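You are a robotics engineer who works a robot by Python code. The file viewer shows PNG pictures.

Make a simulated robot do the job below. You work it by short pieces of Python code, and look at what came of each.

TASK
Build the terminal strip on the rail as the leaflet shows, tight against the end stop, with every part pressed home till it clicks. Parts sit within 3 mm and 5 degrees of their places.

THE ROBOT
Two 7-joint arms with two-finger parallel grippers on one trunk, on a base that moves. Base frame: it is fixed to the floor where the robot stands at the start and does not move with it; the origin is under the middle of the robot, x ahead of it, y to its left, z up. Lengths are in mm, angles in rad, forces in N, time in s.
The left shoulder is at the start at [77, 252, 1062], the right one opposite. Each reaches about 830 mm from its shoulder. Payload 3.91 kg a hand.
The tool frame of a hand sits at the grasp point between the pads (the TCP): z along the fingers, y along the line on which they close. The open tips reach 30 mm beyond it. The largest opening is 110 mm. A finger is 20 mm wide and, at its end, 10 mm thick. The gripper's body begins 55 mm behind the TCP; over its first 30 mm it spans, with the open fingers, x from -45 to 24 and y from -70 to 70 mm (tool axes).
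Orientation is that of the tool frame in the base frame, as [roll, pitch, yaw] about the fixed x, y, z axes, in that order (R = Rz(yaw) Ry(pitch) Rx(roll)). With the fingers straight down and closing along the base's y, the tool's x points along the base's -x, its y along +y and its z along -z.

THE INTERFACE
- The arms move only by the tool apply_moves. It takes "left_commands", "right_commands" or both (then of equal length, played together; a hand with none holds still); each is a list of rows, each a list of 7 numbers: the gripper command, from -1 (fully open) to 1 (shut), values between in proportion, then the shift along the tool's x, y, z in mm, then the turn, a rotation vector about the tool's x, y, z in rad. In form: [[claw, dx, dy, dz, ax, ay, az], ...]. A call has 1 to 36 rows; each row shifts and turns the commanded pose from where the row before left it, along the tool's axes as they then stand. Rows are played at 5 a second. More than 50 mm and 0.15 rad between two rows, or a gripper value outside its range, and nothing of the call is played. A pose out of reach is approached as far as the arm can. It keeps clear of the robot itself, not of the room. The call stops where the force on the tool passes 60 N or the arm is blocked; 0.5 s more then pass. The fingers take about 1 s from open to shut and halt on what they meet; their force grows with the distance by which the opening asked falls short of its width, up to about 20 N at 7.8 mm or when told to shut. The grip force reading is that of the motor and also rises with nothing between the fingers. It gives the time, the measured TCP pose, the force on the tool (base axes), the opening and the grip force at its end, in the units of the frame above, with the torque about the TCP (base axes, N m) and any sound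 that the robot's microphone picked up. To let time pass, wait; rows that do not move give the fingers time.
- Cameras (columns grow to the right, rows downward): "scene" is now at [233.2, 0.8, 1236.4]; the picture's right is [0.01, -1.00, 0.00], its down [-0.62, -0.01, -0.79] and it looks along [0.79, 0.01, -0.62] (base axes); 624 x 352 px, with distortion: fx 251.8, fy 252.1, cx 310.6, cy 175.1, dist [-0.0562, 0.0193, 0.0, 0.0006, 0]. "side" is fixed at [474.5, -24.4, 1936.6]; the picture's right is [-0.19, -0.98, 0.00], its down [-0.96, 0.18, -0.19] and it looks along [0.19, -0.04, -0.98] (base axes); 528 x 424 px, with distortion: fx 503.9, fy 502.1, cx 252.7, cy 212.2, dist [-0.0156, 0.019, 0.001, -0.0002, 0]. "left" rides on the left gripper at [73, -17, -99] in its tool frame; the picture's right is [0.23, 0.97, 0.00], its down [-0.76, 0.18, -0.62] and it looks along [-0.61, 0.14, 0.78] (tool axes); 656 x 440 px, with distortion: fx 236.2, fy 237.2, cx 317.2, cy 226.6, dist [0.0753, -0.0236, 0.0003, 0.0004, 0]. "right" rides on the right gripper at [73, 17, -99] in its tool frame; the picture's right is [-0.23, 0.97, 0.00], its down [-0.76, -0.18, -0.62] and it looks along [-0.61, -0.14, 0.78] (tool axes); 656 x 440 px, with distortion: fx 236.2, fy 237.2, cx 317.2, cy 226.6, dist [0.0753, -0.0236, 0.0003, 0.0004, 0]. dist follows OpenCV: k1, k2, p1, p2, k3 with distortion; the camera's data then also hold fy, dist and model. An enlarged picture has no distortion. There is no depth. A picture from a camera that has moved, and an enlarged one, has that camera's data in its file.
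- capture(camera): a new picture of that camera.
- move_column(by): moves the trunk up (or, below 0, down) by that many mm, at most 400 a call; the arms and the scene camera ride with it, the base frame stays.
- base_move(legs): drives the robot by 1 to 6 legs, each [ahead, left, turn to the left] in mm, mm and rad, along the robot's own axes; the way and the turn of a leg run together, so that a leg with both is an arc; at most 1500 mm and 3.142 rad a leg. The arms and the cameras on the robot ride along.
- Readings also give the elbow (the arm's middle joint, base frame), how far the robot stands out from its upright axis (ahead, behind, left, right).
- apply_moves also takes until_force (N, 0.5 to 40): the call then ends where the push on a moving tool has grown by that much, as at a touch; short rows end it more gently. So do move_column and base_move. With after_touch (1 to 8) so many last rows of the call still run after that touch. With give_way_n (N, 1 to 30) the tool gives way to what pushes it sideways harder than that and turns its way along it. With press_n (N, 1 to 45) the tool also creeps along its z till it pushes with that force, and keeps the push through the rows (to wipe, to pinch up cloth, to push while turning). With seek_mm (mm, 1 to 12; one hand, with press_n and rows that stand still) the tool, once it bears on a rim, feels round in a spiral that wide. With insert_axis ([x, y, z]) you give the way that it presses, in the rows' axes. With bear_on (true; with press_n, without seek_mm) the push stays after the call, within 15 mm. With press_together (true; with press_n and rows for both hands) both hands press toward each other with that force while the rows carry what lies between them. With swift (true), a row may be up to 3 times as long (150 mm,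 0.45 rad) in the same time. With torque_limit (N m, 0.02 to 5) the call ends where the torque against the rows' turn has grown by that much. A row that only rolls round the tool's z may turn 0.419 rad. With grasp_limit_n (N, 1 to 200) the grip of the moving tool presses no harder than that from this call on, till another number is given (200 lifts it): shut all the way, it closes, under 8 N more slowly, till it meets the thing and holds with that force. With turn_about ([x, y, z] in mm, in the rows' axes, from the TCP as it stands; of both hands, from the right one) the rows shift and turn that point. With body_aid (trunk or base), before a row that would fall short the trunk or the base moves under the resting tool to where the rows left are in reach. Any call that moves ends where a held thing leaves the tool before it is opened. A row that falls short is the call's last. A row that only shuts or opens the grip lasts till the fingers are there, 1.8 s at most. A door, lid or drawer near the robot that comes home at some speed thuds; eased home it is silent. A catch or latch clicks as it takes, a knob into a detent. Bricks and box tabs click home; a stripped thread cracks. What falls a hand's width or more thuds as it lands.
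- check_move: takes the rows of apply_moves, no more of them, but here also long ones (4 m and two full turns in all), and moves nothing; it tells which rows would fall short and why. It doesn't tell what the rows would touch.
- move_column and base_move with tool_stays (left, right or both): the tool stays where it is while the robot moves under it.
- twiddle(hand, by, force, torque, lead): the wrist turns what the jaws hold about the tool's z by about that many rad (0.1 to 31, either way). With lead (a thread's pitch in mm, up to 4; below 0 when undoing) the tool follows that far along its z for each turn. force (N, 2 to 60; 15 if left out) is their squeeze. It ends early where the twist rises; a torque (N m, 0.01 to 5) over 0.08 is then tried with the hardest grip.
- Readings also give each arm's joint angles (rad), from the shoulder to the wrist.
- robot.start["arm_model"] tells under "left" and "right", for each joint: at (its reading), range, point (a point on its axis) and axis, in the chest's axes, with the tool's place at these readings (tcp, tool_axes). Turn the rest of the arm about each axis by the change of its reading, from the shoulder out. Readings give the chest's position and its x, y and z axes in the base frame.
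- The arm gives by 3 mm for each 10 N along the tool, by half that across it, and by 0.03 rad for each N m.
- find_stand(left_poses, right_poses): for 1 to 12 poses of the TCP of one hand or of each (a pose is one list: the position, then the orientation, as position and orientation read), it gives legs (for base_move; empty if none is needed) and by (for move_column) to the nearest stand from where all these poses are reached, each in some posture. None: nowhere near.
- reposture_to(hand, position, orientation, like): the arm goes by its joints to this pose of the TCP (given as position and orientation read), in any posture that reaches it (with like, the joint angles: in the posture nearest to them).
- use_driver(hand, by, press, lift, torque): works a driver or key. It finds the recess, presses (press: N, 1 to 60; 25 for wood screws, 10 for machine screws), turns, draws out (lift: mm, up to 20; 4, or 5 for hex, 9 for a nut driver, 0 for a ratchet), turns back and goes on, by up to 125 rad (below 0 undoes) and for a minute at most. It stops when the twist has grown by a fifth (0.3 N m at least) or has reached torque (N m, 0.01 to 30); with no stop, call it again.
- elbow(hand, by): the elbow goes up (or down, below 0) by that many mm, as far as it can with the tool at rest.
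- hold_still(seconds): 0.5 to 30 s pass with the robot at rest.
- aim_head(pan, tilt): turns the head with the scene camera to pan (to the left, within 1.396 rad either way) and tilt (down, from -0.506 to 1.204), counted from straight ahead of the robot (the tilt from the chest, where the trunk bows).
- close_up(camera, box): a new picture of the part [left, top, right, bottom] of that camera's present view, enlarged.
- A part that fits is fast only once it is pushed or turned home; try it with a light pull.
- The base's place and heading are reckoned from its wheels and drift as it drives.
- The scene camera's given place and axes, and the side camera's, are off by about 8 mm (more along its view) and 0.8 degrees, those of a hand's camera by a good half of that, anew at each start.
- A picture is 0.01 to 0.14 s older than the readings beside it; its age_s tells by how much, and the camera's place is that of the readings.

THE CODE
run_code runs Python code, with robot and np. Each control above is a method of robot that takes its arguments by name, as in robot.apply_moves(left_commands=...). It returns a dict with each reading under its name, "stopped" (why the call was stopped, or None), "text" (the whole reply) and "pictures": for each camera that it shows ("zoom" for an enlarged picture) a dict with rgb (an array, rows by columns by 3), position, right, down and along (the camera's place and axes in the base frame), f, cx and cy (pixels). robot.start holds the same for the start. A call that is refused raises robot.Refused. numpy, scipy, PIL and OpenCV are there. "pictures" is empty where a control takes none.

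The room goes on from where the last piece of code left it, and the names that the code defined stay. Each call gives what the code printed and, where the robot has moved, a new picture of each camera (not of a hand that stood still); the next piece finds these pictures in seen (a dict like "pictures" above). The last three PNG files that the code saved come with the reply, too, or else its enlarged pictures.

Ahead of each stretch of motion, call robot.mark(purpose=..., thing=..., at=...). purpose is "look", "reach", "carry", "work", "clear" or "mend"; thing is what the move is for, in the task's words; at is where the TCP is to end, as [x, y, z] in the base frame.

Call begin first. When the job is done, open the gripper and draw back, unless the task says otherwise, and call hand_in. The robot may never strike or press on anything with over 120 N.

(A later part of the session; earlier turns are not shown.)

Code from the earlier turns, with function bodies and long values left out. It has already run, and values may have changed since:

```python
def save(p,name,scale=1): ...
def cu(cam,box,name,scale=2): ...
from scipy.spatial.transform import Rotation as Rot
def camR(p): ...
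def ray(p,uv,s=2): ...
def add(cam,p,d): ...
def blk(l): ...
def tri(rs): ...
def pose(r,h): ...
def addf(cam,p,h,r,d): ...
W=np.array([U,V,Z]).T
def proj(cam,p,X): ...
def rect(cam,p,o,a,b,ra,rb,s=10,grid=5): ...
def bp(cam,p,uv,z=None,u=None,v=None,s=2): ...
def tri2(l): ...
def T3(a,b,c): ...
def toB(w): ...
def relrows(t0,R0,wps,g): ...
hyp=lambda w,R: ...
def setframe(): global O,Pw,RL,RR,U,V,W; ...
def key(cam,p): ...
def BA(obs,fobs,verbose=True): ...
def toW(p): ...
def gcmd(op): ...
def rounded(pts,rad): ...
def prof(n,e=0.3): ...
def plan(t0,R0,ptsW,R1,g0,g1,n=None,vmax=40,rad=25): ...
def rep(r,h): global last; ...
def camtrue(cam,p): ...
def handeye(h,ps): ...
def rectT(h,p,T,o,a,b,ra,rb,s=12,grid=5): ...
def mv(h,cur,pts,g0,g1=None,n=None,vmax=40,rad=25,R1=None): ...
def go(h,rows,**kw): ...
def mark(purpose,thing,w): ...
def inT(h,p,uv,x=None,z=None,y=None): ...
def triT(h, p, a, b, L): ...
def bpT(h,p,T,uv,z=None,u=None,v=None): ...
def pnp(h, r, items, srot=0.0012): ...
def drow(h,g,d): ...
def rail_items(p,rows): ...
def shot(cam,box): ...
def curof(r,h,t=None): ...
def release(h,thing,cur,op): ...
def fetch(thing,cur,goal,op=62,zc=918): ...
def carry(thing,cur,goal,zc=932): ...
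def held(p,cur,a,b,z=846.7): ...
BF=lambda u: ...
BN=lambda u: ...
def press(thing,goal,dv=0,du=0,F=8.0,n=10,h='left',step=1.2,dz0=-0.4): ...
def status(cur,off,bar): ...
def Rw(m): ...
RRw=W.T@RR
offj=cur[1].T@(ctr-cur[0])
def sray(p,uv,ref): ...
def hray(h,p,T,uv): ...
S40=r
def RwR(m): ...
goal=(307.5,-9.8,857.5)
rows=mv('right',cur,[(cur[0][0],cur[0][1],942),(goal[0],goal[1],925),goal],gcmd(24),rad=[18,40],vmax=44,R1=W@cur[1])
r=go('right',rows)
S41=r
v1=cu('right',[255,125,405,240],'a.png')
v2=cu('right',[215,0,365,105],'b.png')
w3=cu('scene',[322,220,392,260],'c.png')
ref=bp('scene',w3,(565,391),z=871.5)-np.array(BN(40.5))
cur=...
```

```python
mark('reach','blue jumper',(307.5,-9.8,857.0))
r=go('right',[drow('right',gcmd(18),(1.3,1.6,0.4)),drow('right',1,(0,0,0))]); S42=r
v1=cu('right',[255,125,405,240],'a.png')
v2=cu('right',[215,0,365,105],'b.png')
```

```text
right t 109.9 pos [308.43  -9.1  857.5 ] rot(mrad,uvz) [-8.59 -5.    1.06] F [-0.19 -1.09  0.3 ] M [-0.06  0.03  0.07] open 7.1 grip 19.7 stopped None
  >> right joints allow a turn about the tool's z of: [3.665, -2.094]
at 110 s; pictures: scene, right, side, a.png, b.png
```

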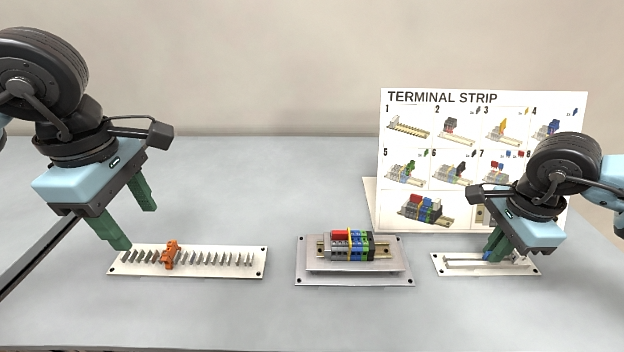

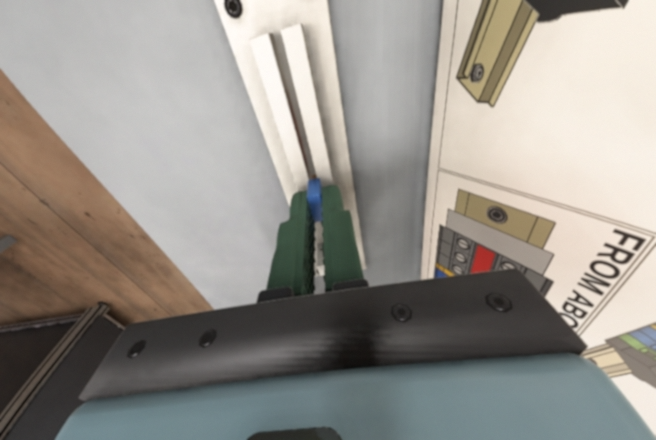

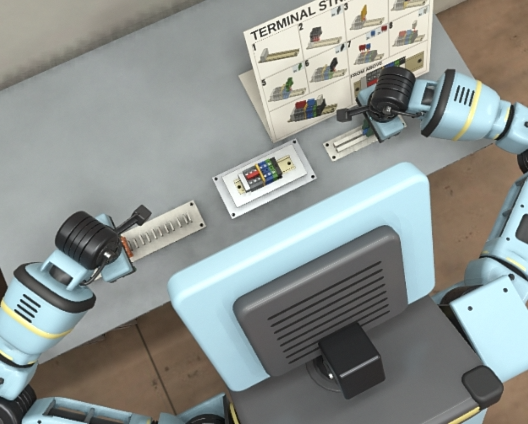

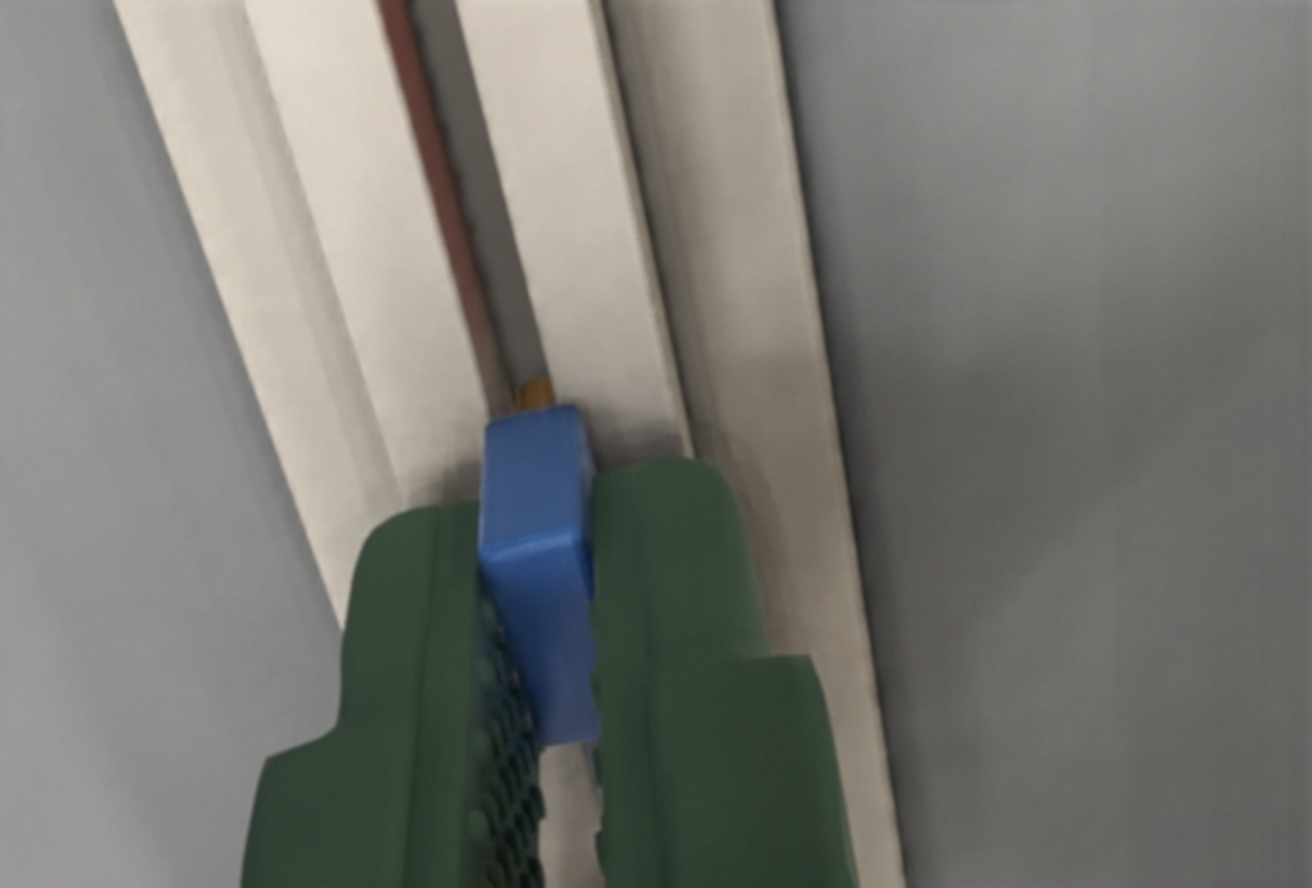

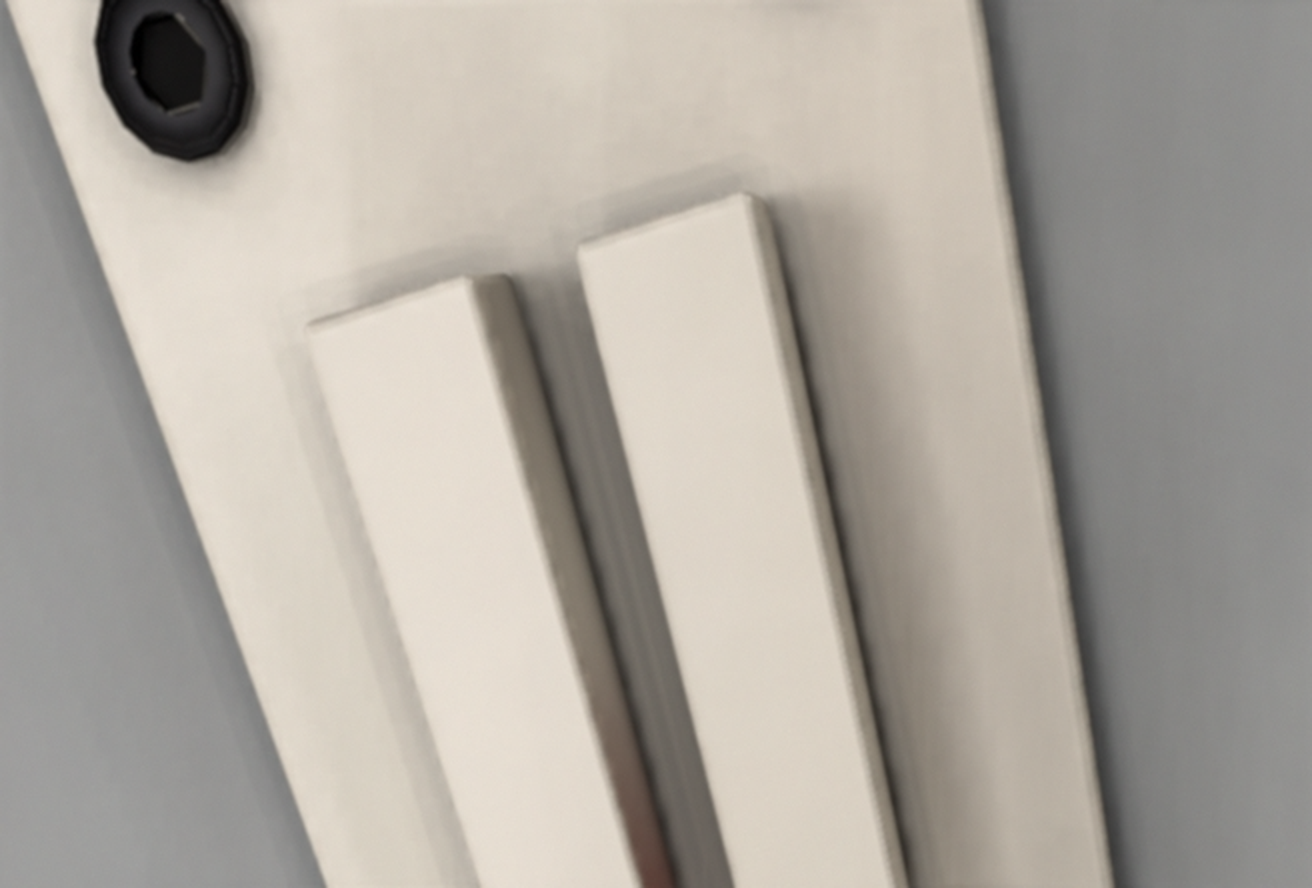

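```python
cur=pnp('right',S42,[(v2,Pw['JNL'],(168,64)),(v1,(296.05,-13.5,838.6),(479,556)),(v1,(295.95,-5.9,838.6),(582,530))])
offj=cur[1].T@(np.array([305.3,-9.7,838.6])-cur[0]); print(offj)
goal=(45.63+offj[0]+0.5,0.3,867+5.0+31.5+offj[2])
mark('carry','blue jumper',goal)
Rc_=RwR((-3,-3,1.5))
rows=mv('right',(cur[0],Rc_),[(cur[0][0],cur[0][1],948),(goal[0],goal[1],948),goal],1,rad=[60,18],vmax=42,R1=W@RwR((-1,-1.5,1.5)))
r=go('right',rows); S43=r
v1=cu('right',[265,125,375,205],'a.png')
v2=cu('right',[225,20,405,160],'b.png')
w3=cu('scene',[337,222,377,248],'c.png')
```

```text
TCP [307.82  -9.53 856.34] vs reading [-0.61 -0.43 -1.16] rot [-7.74 -5.4  -0.84] res mm [ 0.33 -0.12 -0.19 -0.1  -0.16  0.2 ]
[ 2.62 -0.04 17.73]
right t 112.5 pos [ 51.42   0.84 920.5 ] rot(mrad,uvz) [1.59 2.   4.08] F [-0.12 -0.07  0.1 ] M [ 0.02  0.   -0.02] open 7.1 grip 20.1 stopped None
  >> right joints allow a turn about the tool's z of: [3.316, -2.618]
at 113 s; pictures: scene, right, side, a.png, b.png, c.png
```

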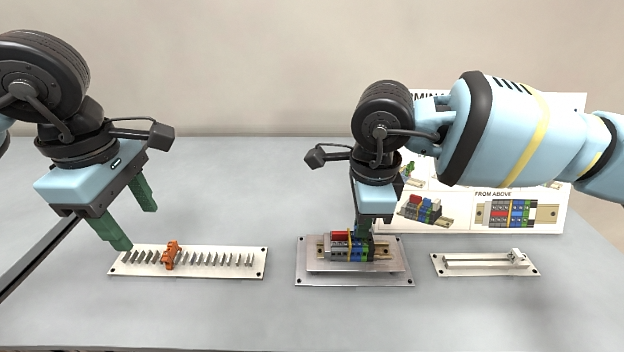

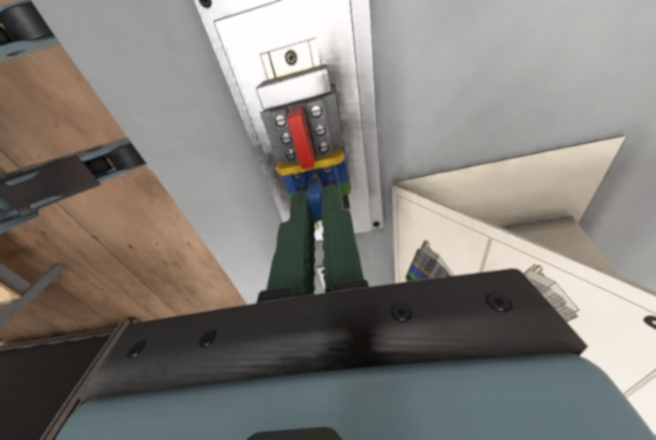

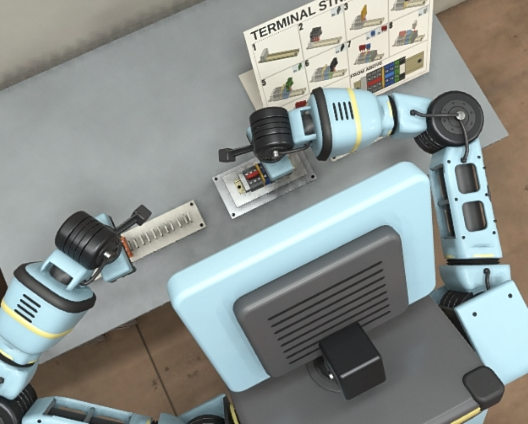

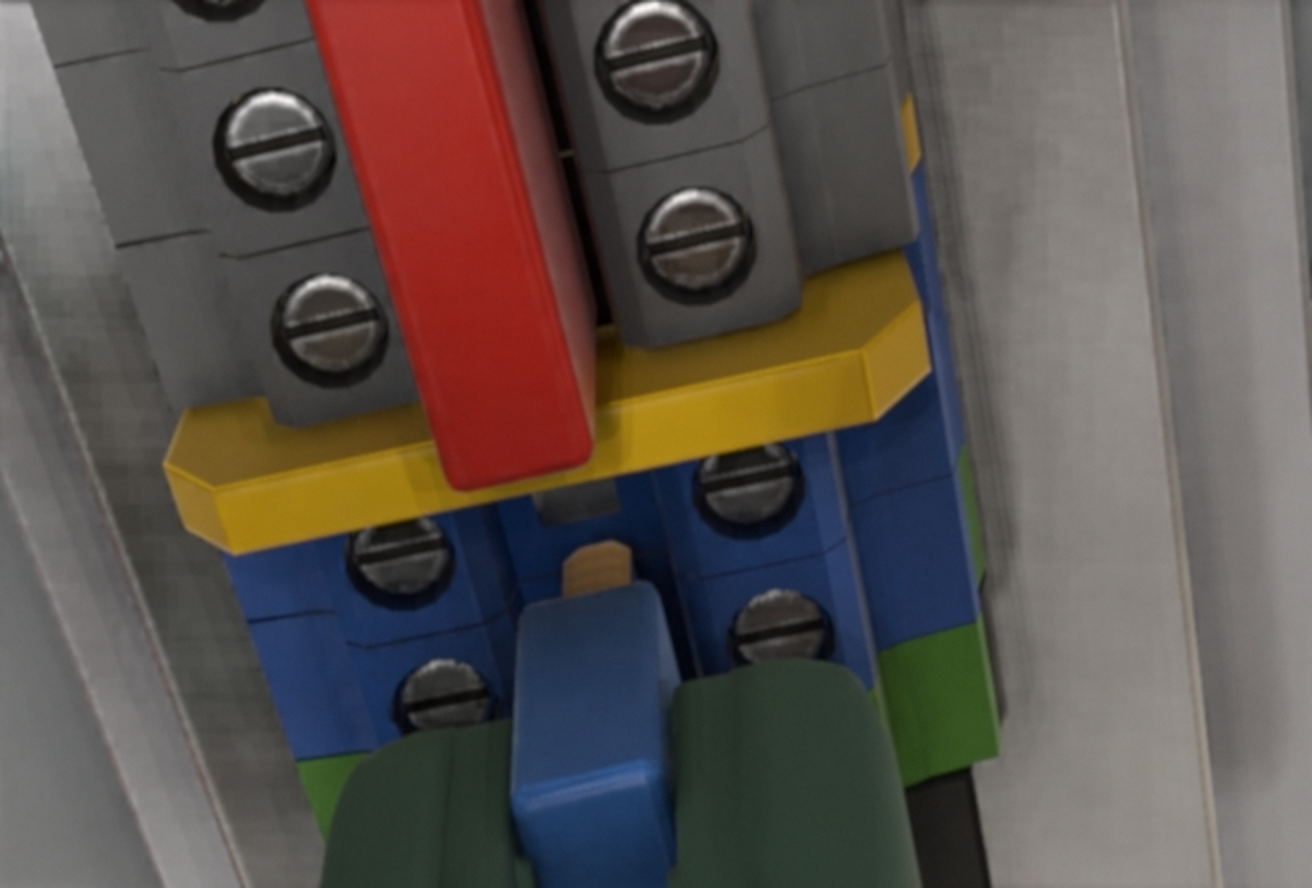

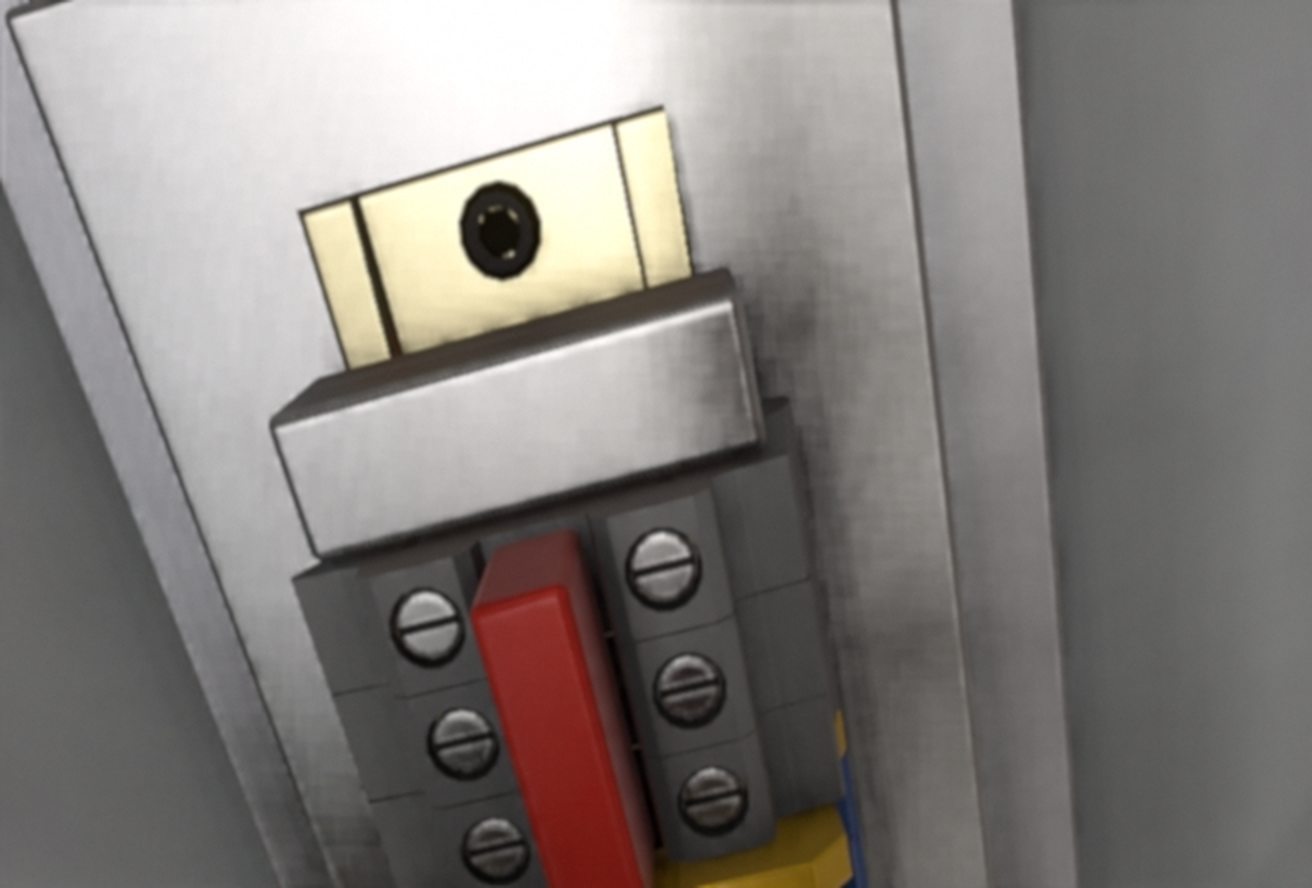

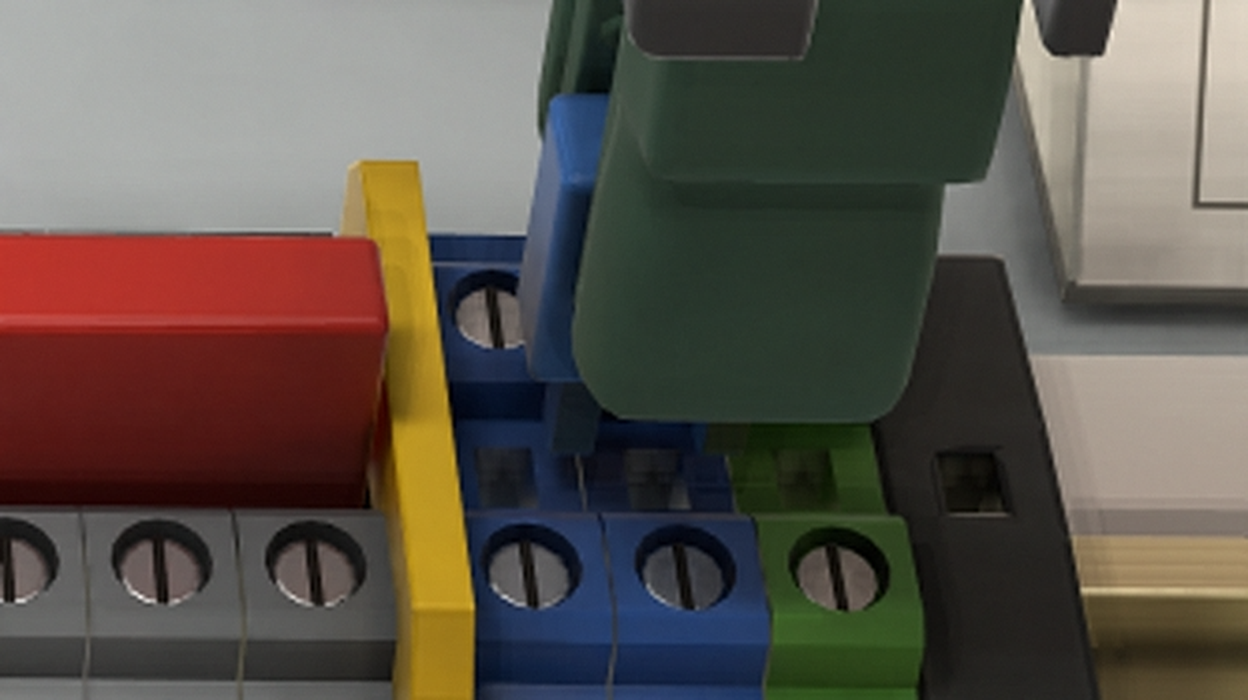

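```python
cur=pnp('right',S43,[(v1,BN(16.0),(274,150)),(v1,BF(16.0),(657,61)),(v1,BN(26.2),(329,331)),(v1,BF(26.2),(696,246)),(v2,Pw['sL'],(497,232)),(v2,Pw['rNL'],(299,211)),(v2,Pw['rFL'],(664,106))])
ref=bp('scene',w3,(685,568),z=871.5)-np.array(BN(50.75)); print(ref,bp('scene',w3,(531,566),z=871.5)-ref)
rs=[sray(w3,(553,453),ref),hray('right',v1,cur,(578,548))]; X=tri(rs); print('pin1 near-left tip corner',X,[np.linalg.norm(np.cross(X-o,d)) for o,d in rs])
print('tip far-left',bpT('right',v1,cur,(615,540),z=X[2]))
print('tips',[bp('scene',w3,uv,z=X[2])-ref for uv in [(553,453),(594,453),(706,453),(748,453)]])
print('holes',[bp('scene',w3,uv,z=867)-ref for uv in [(476,447),(532,447),(626,449),(683,449)]])
print('model',cur[0]+cur[1]@offj,cur[0]+cur[1]@(offj+[0,0,31.5]))
```

```text
TCP [ 52.04   1.04 919.95] vs reading [ 0.63  0.19 -0.55] rot [1.9  1.86 3.64] res mm [ 0.02  0.01 -0.1  -0.04  0.02 -0.04 -0.05  0.08  0.14 -0.02 -0.01 -0.06 -0.01  0.06]
[-0.06  0.3   0.  ] [ 40.55 -10.42 871.5 ]
pin1 near-left tip corner [ 43.25  -0.14 869.74] [np.float64(0.24295385306199346), np.float64(0.24295385306202055)]
tip far-left [ 42.98   2.07 869.74]
tips [array([ 43.48,  -0.01, 869.74]), array([ 46.26,   0.03, 869.74]), array([ 53.85,   0.13, 869.74]), array([ 56.69,   0.16, 869.74])]
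holes [array([ 38.84,   2.48, 867.  ]), array([ 42.67,   2.53, 867.  ]), array([ 49.06,   2.44, 867.  ]), array([ 52.96,   2.49, 867.  ])]
model [ 49.39   1.03 902.23] [ 49.33   1.09 870.73]
at 113 s; pictures: none, as the robot has not moved
```

```python
mark('carry','blue jumper',(48.0,0,918.8))
r=go('right',[drow('right',1,(-2.8,-0.7,-0.6)),drow('right',1,(-1.2,-0.3,-0.5))]); S44=r
v1=cu('right',[265,125,375,205],'a.png')
w3=cu('scene',[337,222,377,248],'c.png')
```

```text
right t 113.3 pos [ 47.08  -0.26 918.7 ] rot(mrad,uvz) [1.59 0.   4.08] F [-0.37  0.93 -0.1 ] M [0.   0.01 0.02] open 7.0 grip 19.2 stopped None
  >> right joints allow a turn about the tool's z of: [3.316, -2.618]
at 113 s; pictures: scene, right, side, a.png, c.png
```

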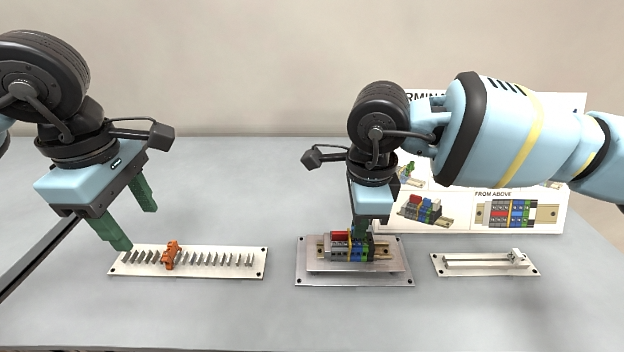

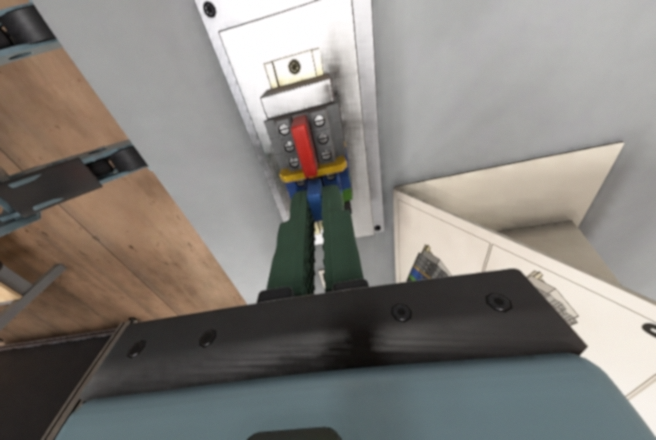

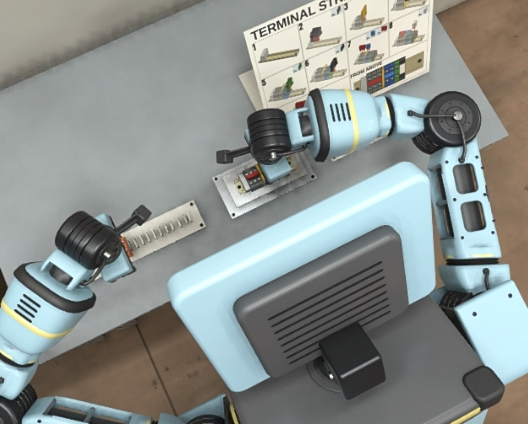

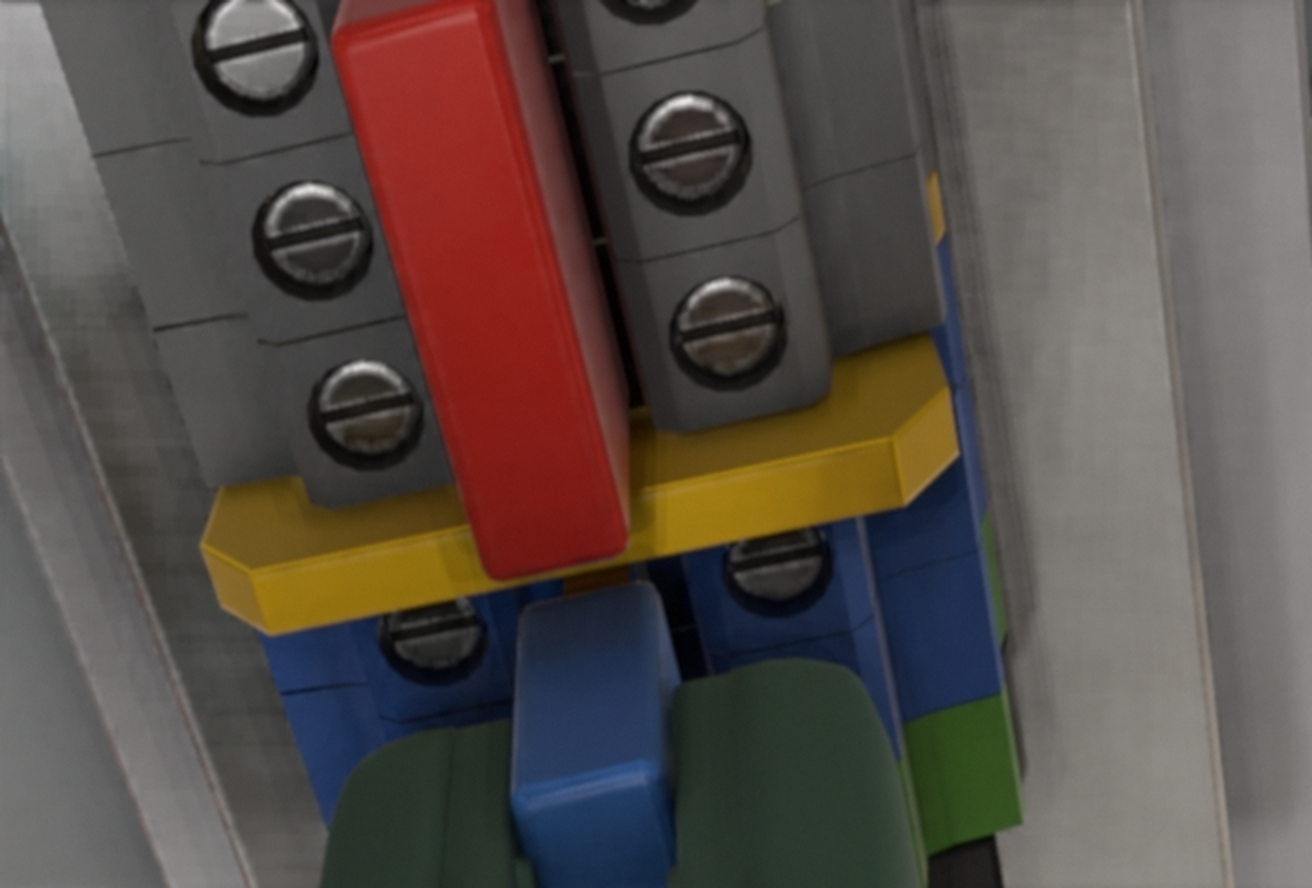

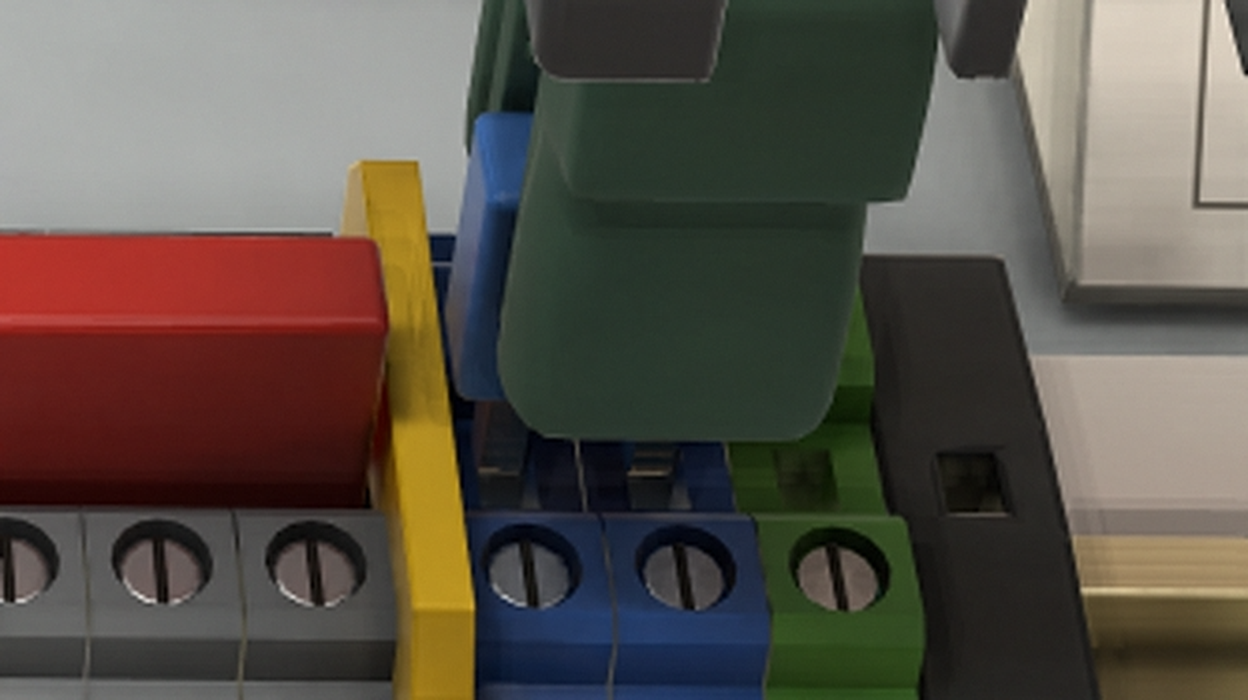

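```python
prev=cur
cur=pnp('right',S44,[(v1,BN(5.8),(255,52)),(v1,BN(16.0),(312,240)),(v1,BF(16.0),(690,153)),(v1,BN(26.2),(365,414)),(v1,BF(26.2),(728,333))])
tipT=prev[1].T@(np.array([44.6,0.97,869.74])-prev[0]); tip=cur[0]+cur[1]@tipT; print('pin 1 tip',tip)
print([bp('scene',w3,uv,z=tip[2])-ref for uv in [(479,473),(520,473),(631,474),(673,474)]])
du=0.5; dv=float(np.clip(-tip[1],-0.6,0.6)); print(du,dv)
mark('work','blue jumper',(48.0,0,905.3))
rows=[drow('right',1,(du,dv,0))]+[drow('right',1,(0,0,-1.2))]*3+[drow('right',1,(0,0,-2.0))]*3+[drow('right',1,(0,0,-1.2))]*8
r=go('right',rows,until_force=8); S45=r
v1=cu('right',[265,125,375,205],'a.png')
w3=cu('scene',[337,222,377,248],'c.png')
```

```text
TCP [ 47.25   0.24 918.73] vs reading [0.18 0.5  0.03] rot [ 1.66 -0.05  3.96] res mm [ 0.01 -0.09  0.04  0.   -0.03  0.    0.02  0.02 -0.03  0.07]
pin 1 tip [ 39.9    0.16 868.51]
[array([ 38.59,  -0.82, 868.51]), array([ 41.37,  -0.78, 868.51]), array([ 48.88,  -0.76, 868.51]), array([ 51.73,  -0.73, 868.51])]
0.5 -0.158698264424106
right t 116.5 pos [ 47.8   -0.25 905.8 ] rot(mrad,uvz) [ 2.6  -4.    2.08] F [ 2.96 -1.32  0.6 ] M [-0.06 -0.15  0.  ] open 7.0 grip 19.7 stopped stopped in row 13 (right hand): the force on the tool changed by as much as was asked; the commanded pose now lies on the row's line, as far along as the tool got
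  >> right joints allow a turn about the tool's z of: [3.316, -2.618]
  >> heard: snap
  >> stopped in row 13 (right hand): the force on the tool changed by as much as was asked; the commanded pose now lies on the row's line, as far along as the tool got
at 117 s; pictures: scene, right, side, a.png, c.png
```

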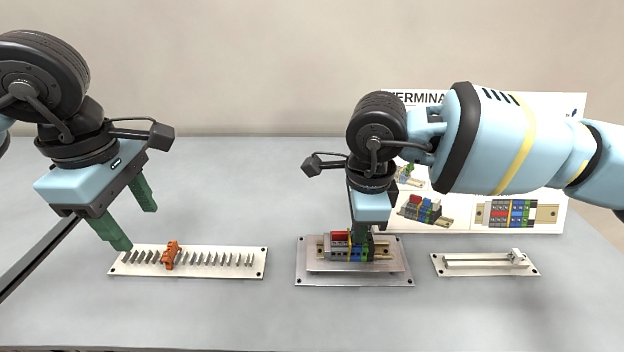

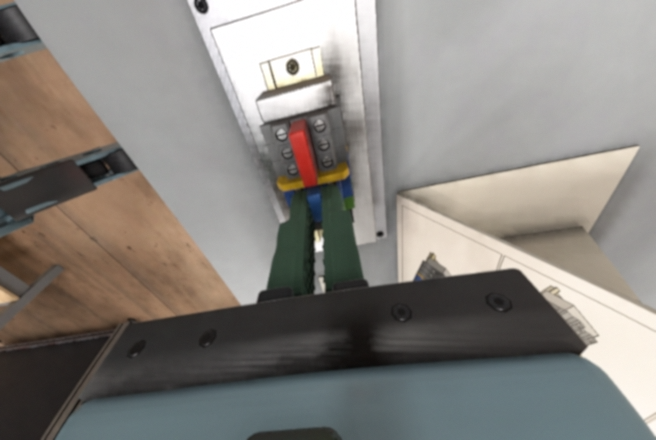

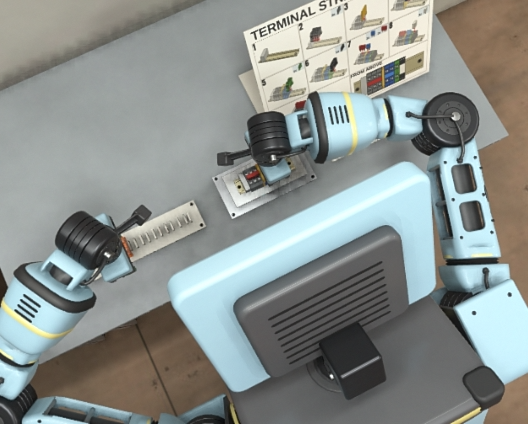

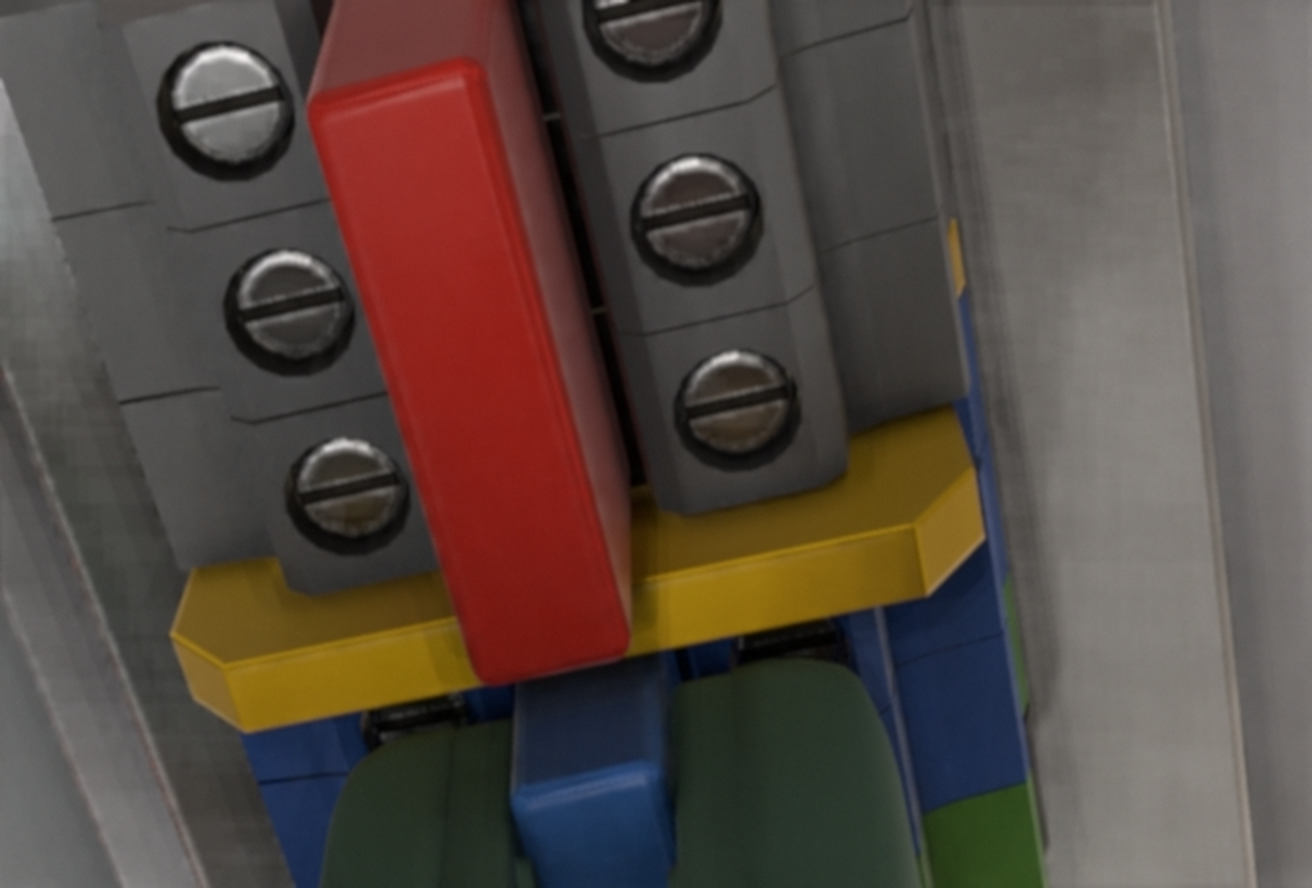

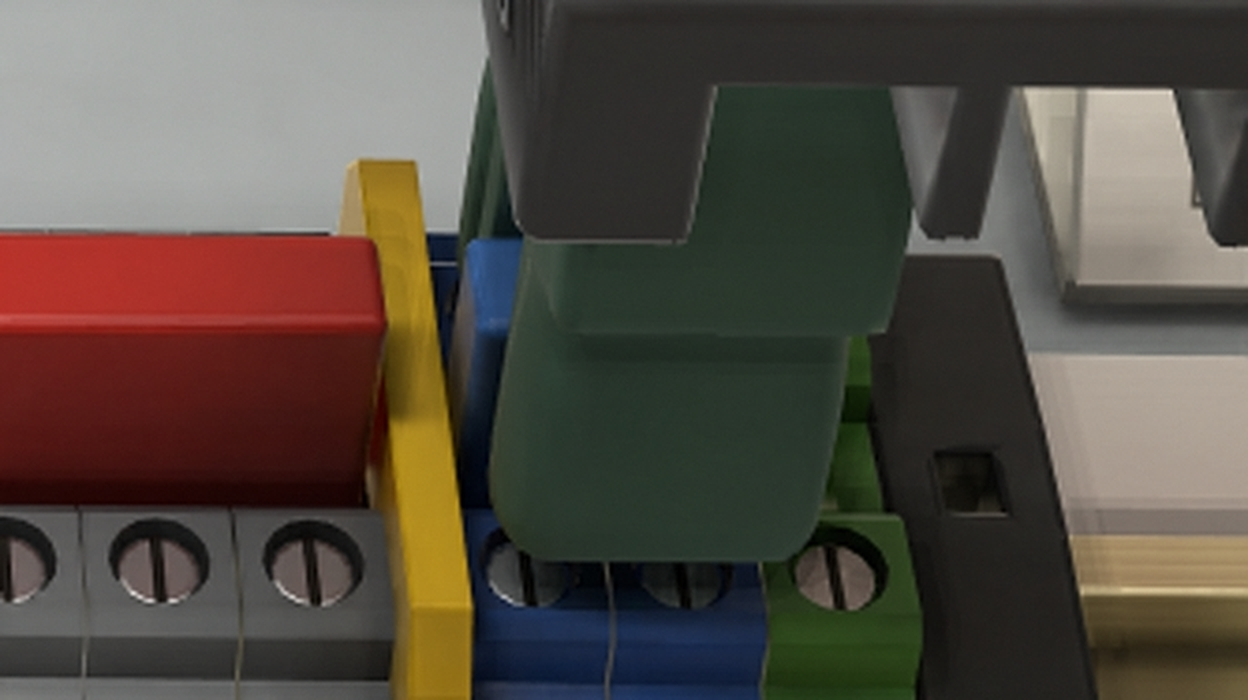

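```python
cur=(np.array([47.6,0.2,905.6]),RwR((1,-1.5,2.5)))
release('right','blue jumper',cur,36)
goal=(355.3,-9.8,858.8)
mark('reach','X1 marker tag',goal)
rows=mv('right',cur,[(cur[0][0],cur[0][1],940),(goal[0],goal[1],928),goal],gcmd(36),rad=[18,40],vmax=44,R1=W@cur[1])
r=go('right',rows); S46=r
v1=cu('right',[255,135,405,265],'a.png')
w3=cu('scene',[322,220,392,260],'c.png')
```

```text
right t 117.3 pos [ 43.36   0.95 906.3 ] rot(mrad,uvz) [1.59 1.   1.08] F [0.73 1.15 0.3 ] M [ 0.02 -0.01  0.01] open 35.8 grip 0.1 stopped None
  >> right joints allow a turn about the tool's z of: [3.316, -2.618]
right t 120.1 pos [352.43  -9.6  858.4 ] rot(mrad,uvz) [-0.59  1.    1.08] F [-0.33 -0.84 -0.2 ] M [ 0.01 -0.01  0.01] open 36.0 grip 0.0 stopped None
  >> right joints allow a turn about the tool's z of: [3.84, -2.094]
at 120 s; pictures: scene, right, side, a.png, c.png
```

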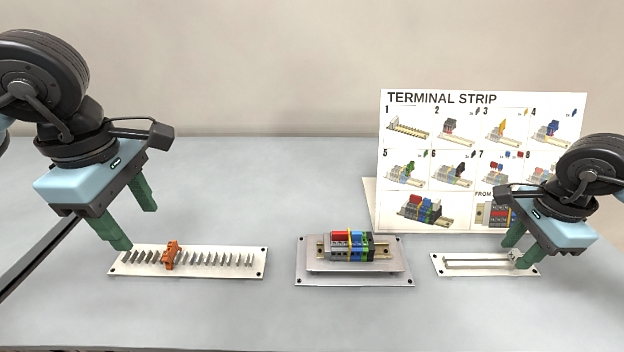

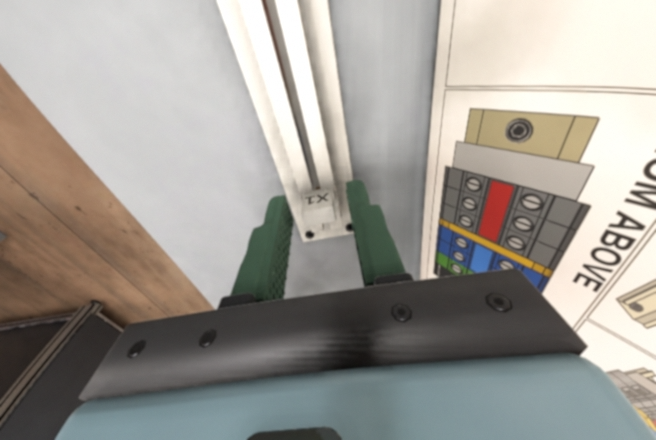

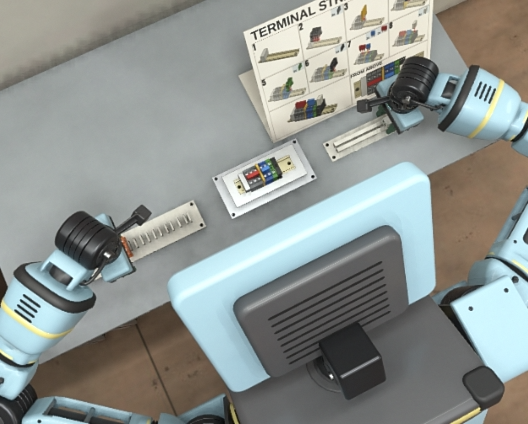

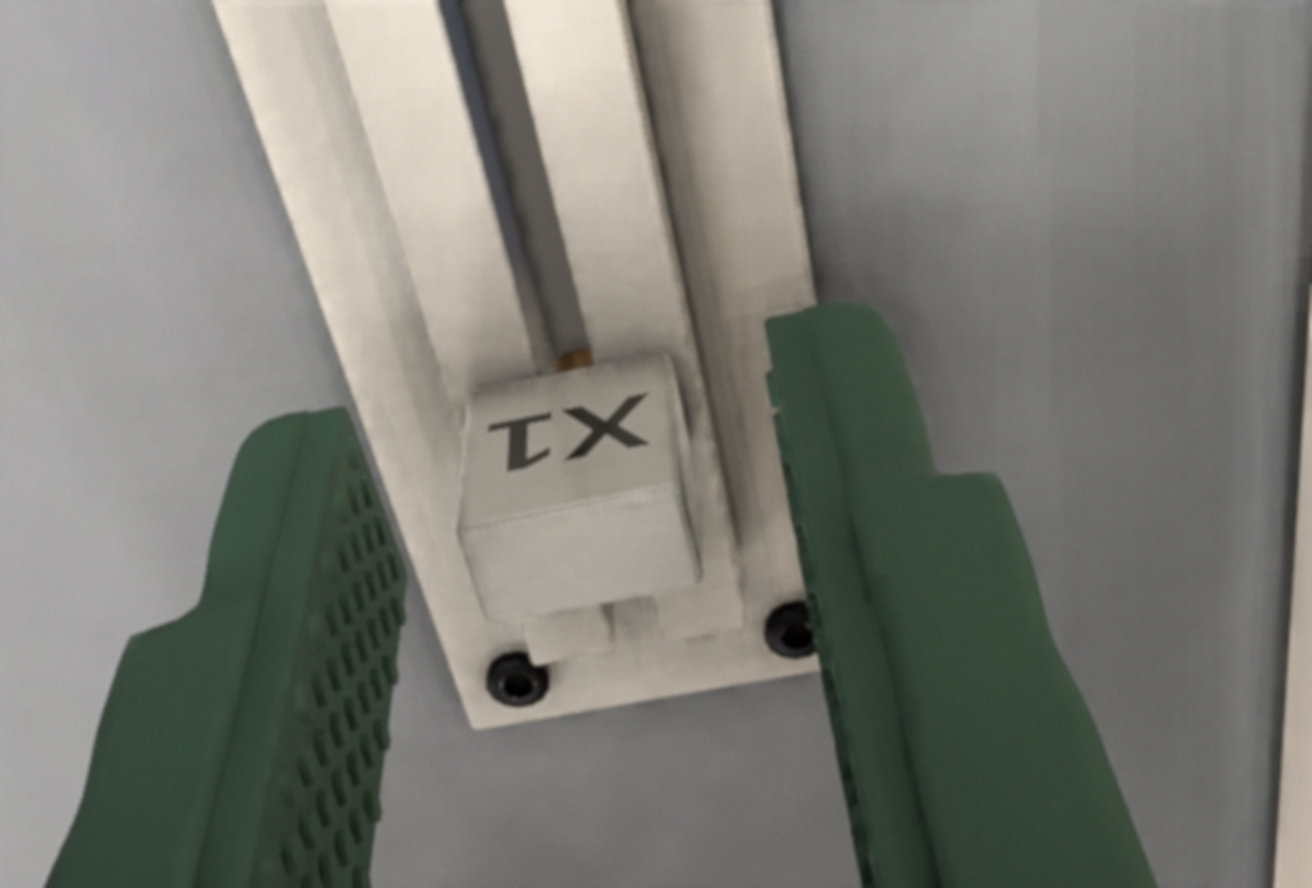

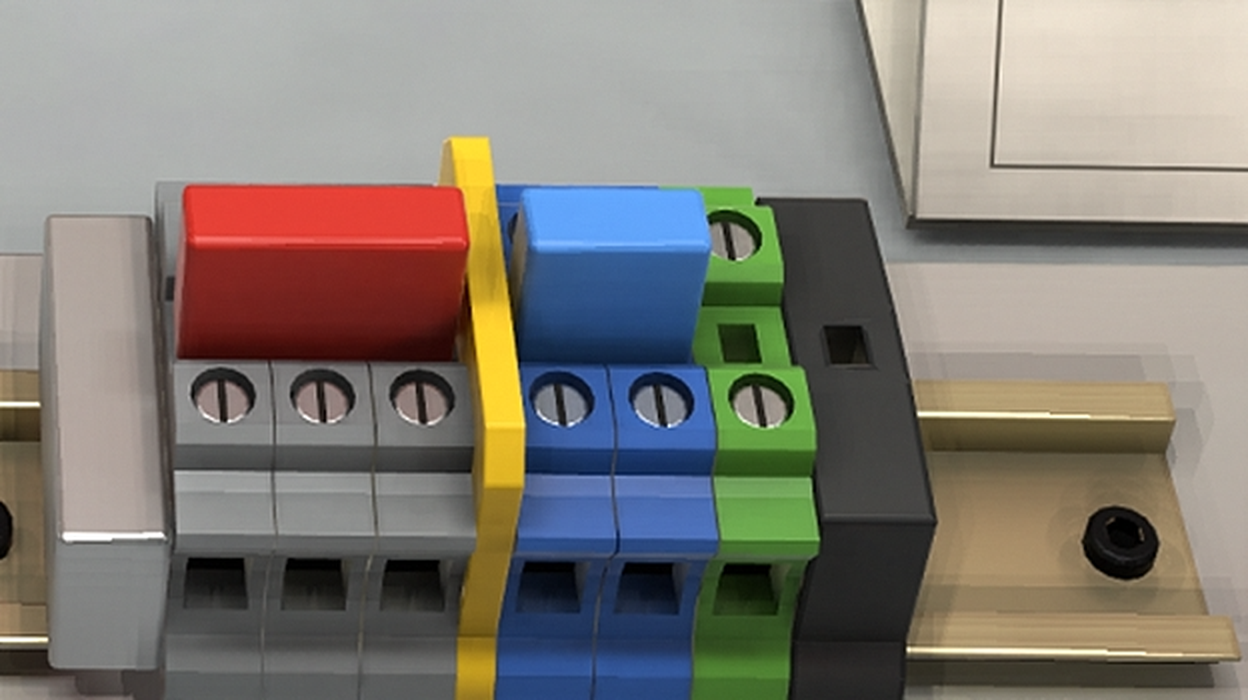

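```python
cur=pnp('right',S46,[(v1,Pw['JNR'],(518,683)),(v1,Pw['JFR'],(796,634)),(v1,(350.05,-19.45,841.55),(457,528)),(v1,(350.0,-0.3,841.55),(679,482)),(v1,(360.5,-19.4,841.55),(489,621)),(v1,(360.5,-0.25,841.55),(703,581))])
print('tag in tool',cur[1].T@(np.array([355.3,-9.85,841.55])-cur[0]))
print('bottom',[bpT('right',v1,cur,uv,u=350.0) for uv in [(470,393),(671,353)]],'pin',[bpT('right',v1,cur,uv,u=353.85) for uv in [(556,361),(591,351)]])
```

```text
TCP [352.84  -9.63 858.97] vs reading [ 0.41 -0.03  0.57] rot [0.38 2.7  2.25] res mm [-0.02 -0.13  0.35 -0.43 -0.05  0.   -0.05  0.24 -0.07  0.13 -0.17  0.21]
tag in tool [-2.51 -0.23 17.41]
bottom [array([350.  , -19.31, 819.03]), array([350.  ,   0.24, 819.21])] pin [array([353.85, -11.8 , 809.06]), array([353.85,  -8.17, 808.48])]
at 120 s; pictures: none, as the robot has not moved
```

```python
mark('reach','X1 marker tag',cur[0])
r=go('right',[drow('right',1,(0,0,0))])
offt=cur[1].T@(np.array([355.3,-9.63,841.55])-cur[0])
goal=(72.1+offt[0],0.0,867.2+6.0+22.6+11.7+offt[2])
mark('carry','X1 marker tag',goal)
Rc_=RwR((0.3,1,1.7))
rows=mv('right',(cur[0],Rc_),[(cur[0][0],cur[0][1],952),(goal[0],goal[1],952),goal],1,rad=[60,20],vmax=42,R1=W@RwR((0,0,1)))
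r=go('right',rows); S47=r
v1=cu('right',[262,125,382,215],'a.png')
v2=cu('right',[225,20,405,160],'b.png')
w3=cu('scene',[350,222,390,250],'c.png')
```

```text
right t 120.7 pos [352.14  -9.52 858.3 ] rot(mrad,uvz) [-0.59  1.    1.08] F [ 0.02 -0.32  1.1 ] M [-0.04 -0.02  0.  ] open 19.1 grip 19.7 stopped None
  >> right joints allow a turn about the tool's z of: [3.84, -2.094]
right t 123.6 pos [ 69.77   1.68 925.2 ] rot(mrad,uvz) [-0.59  1.    1.08] F [-0.23  0.68 -0.3 ] M [-0.    0.03  0.02] open 19.1 grip 20.2 stopped None
  >> right joints allow a turn about the tool's z of: [3.316, -2.618]
at 124 s; pictures: scene, right, side, a.png, b.png, c.png
```

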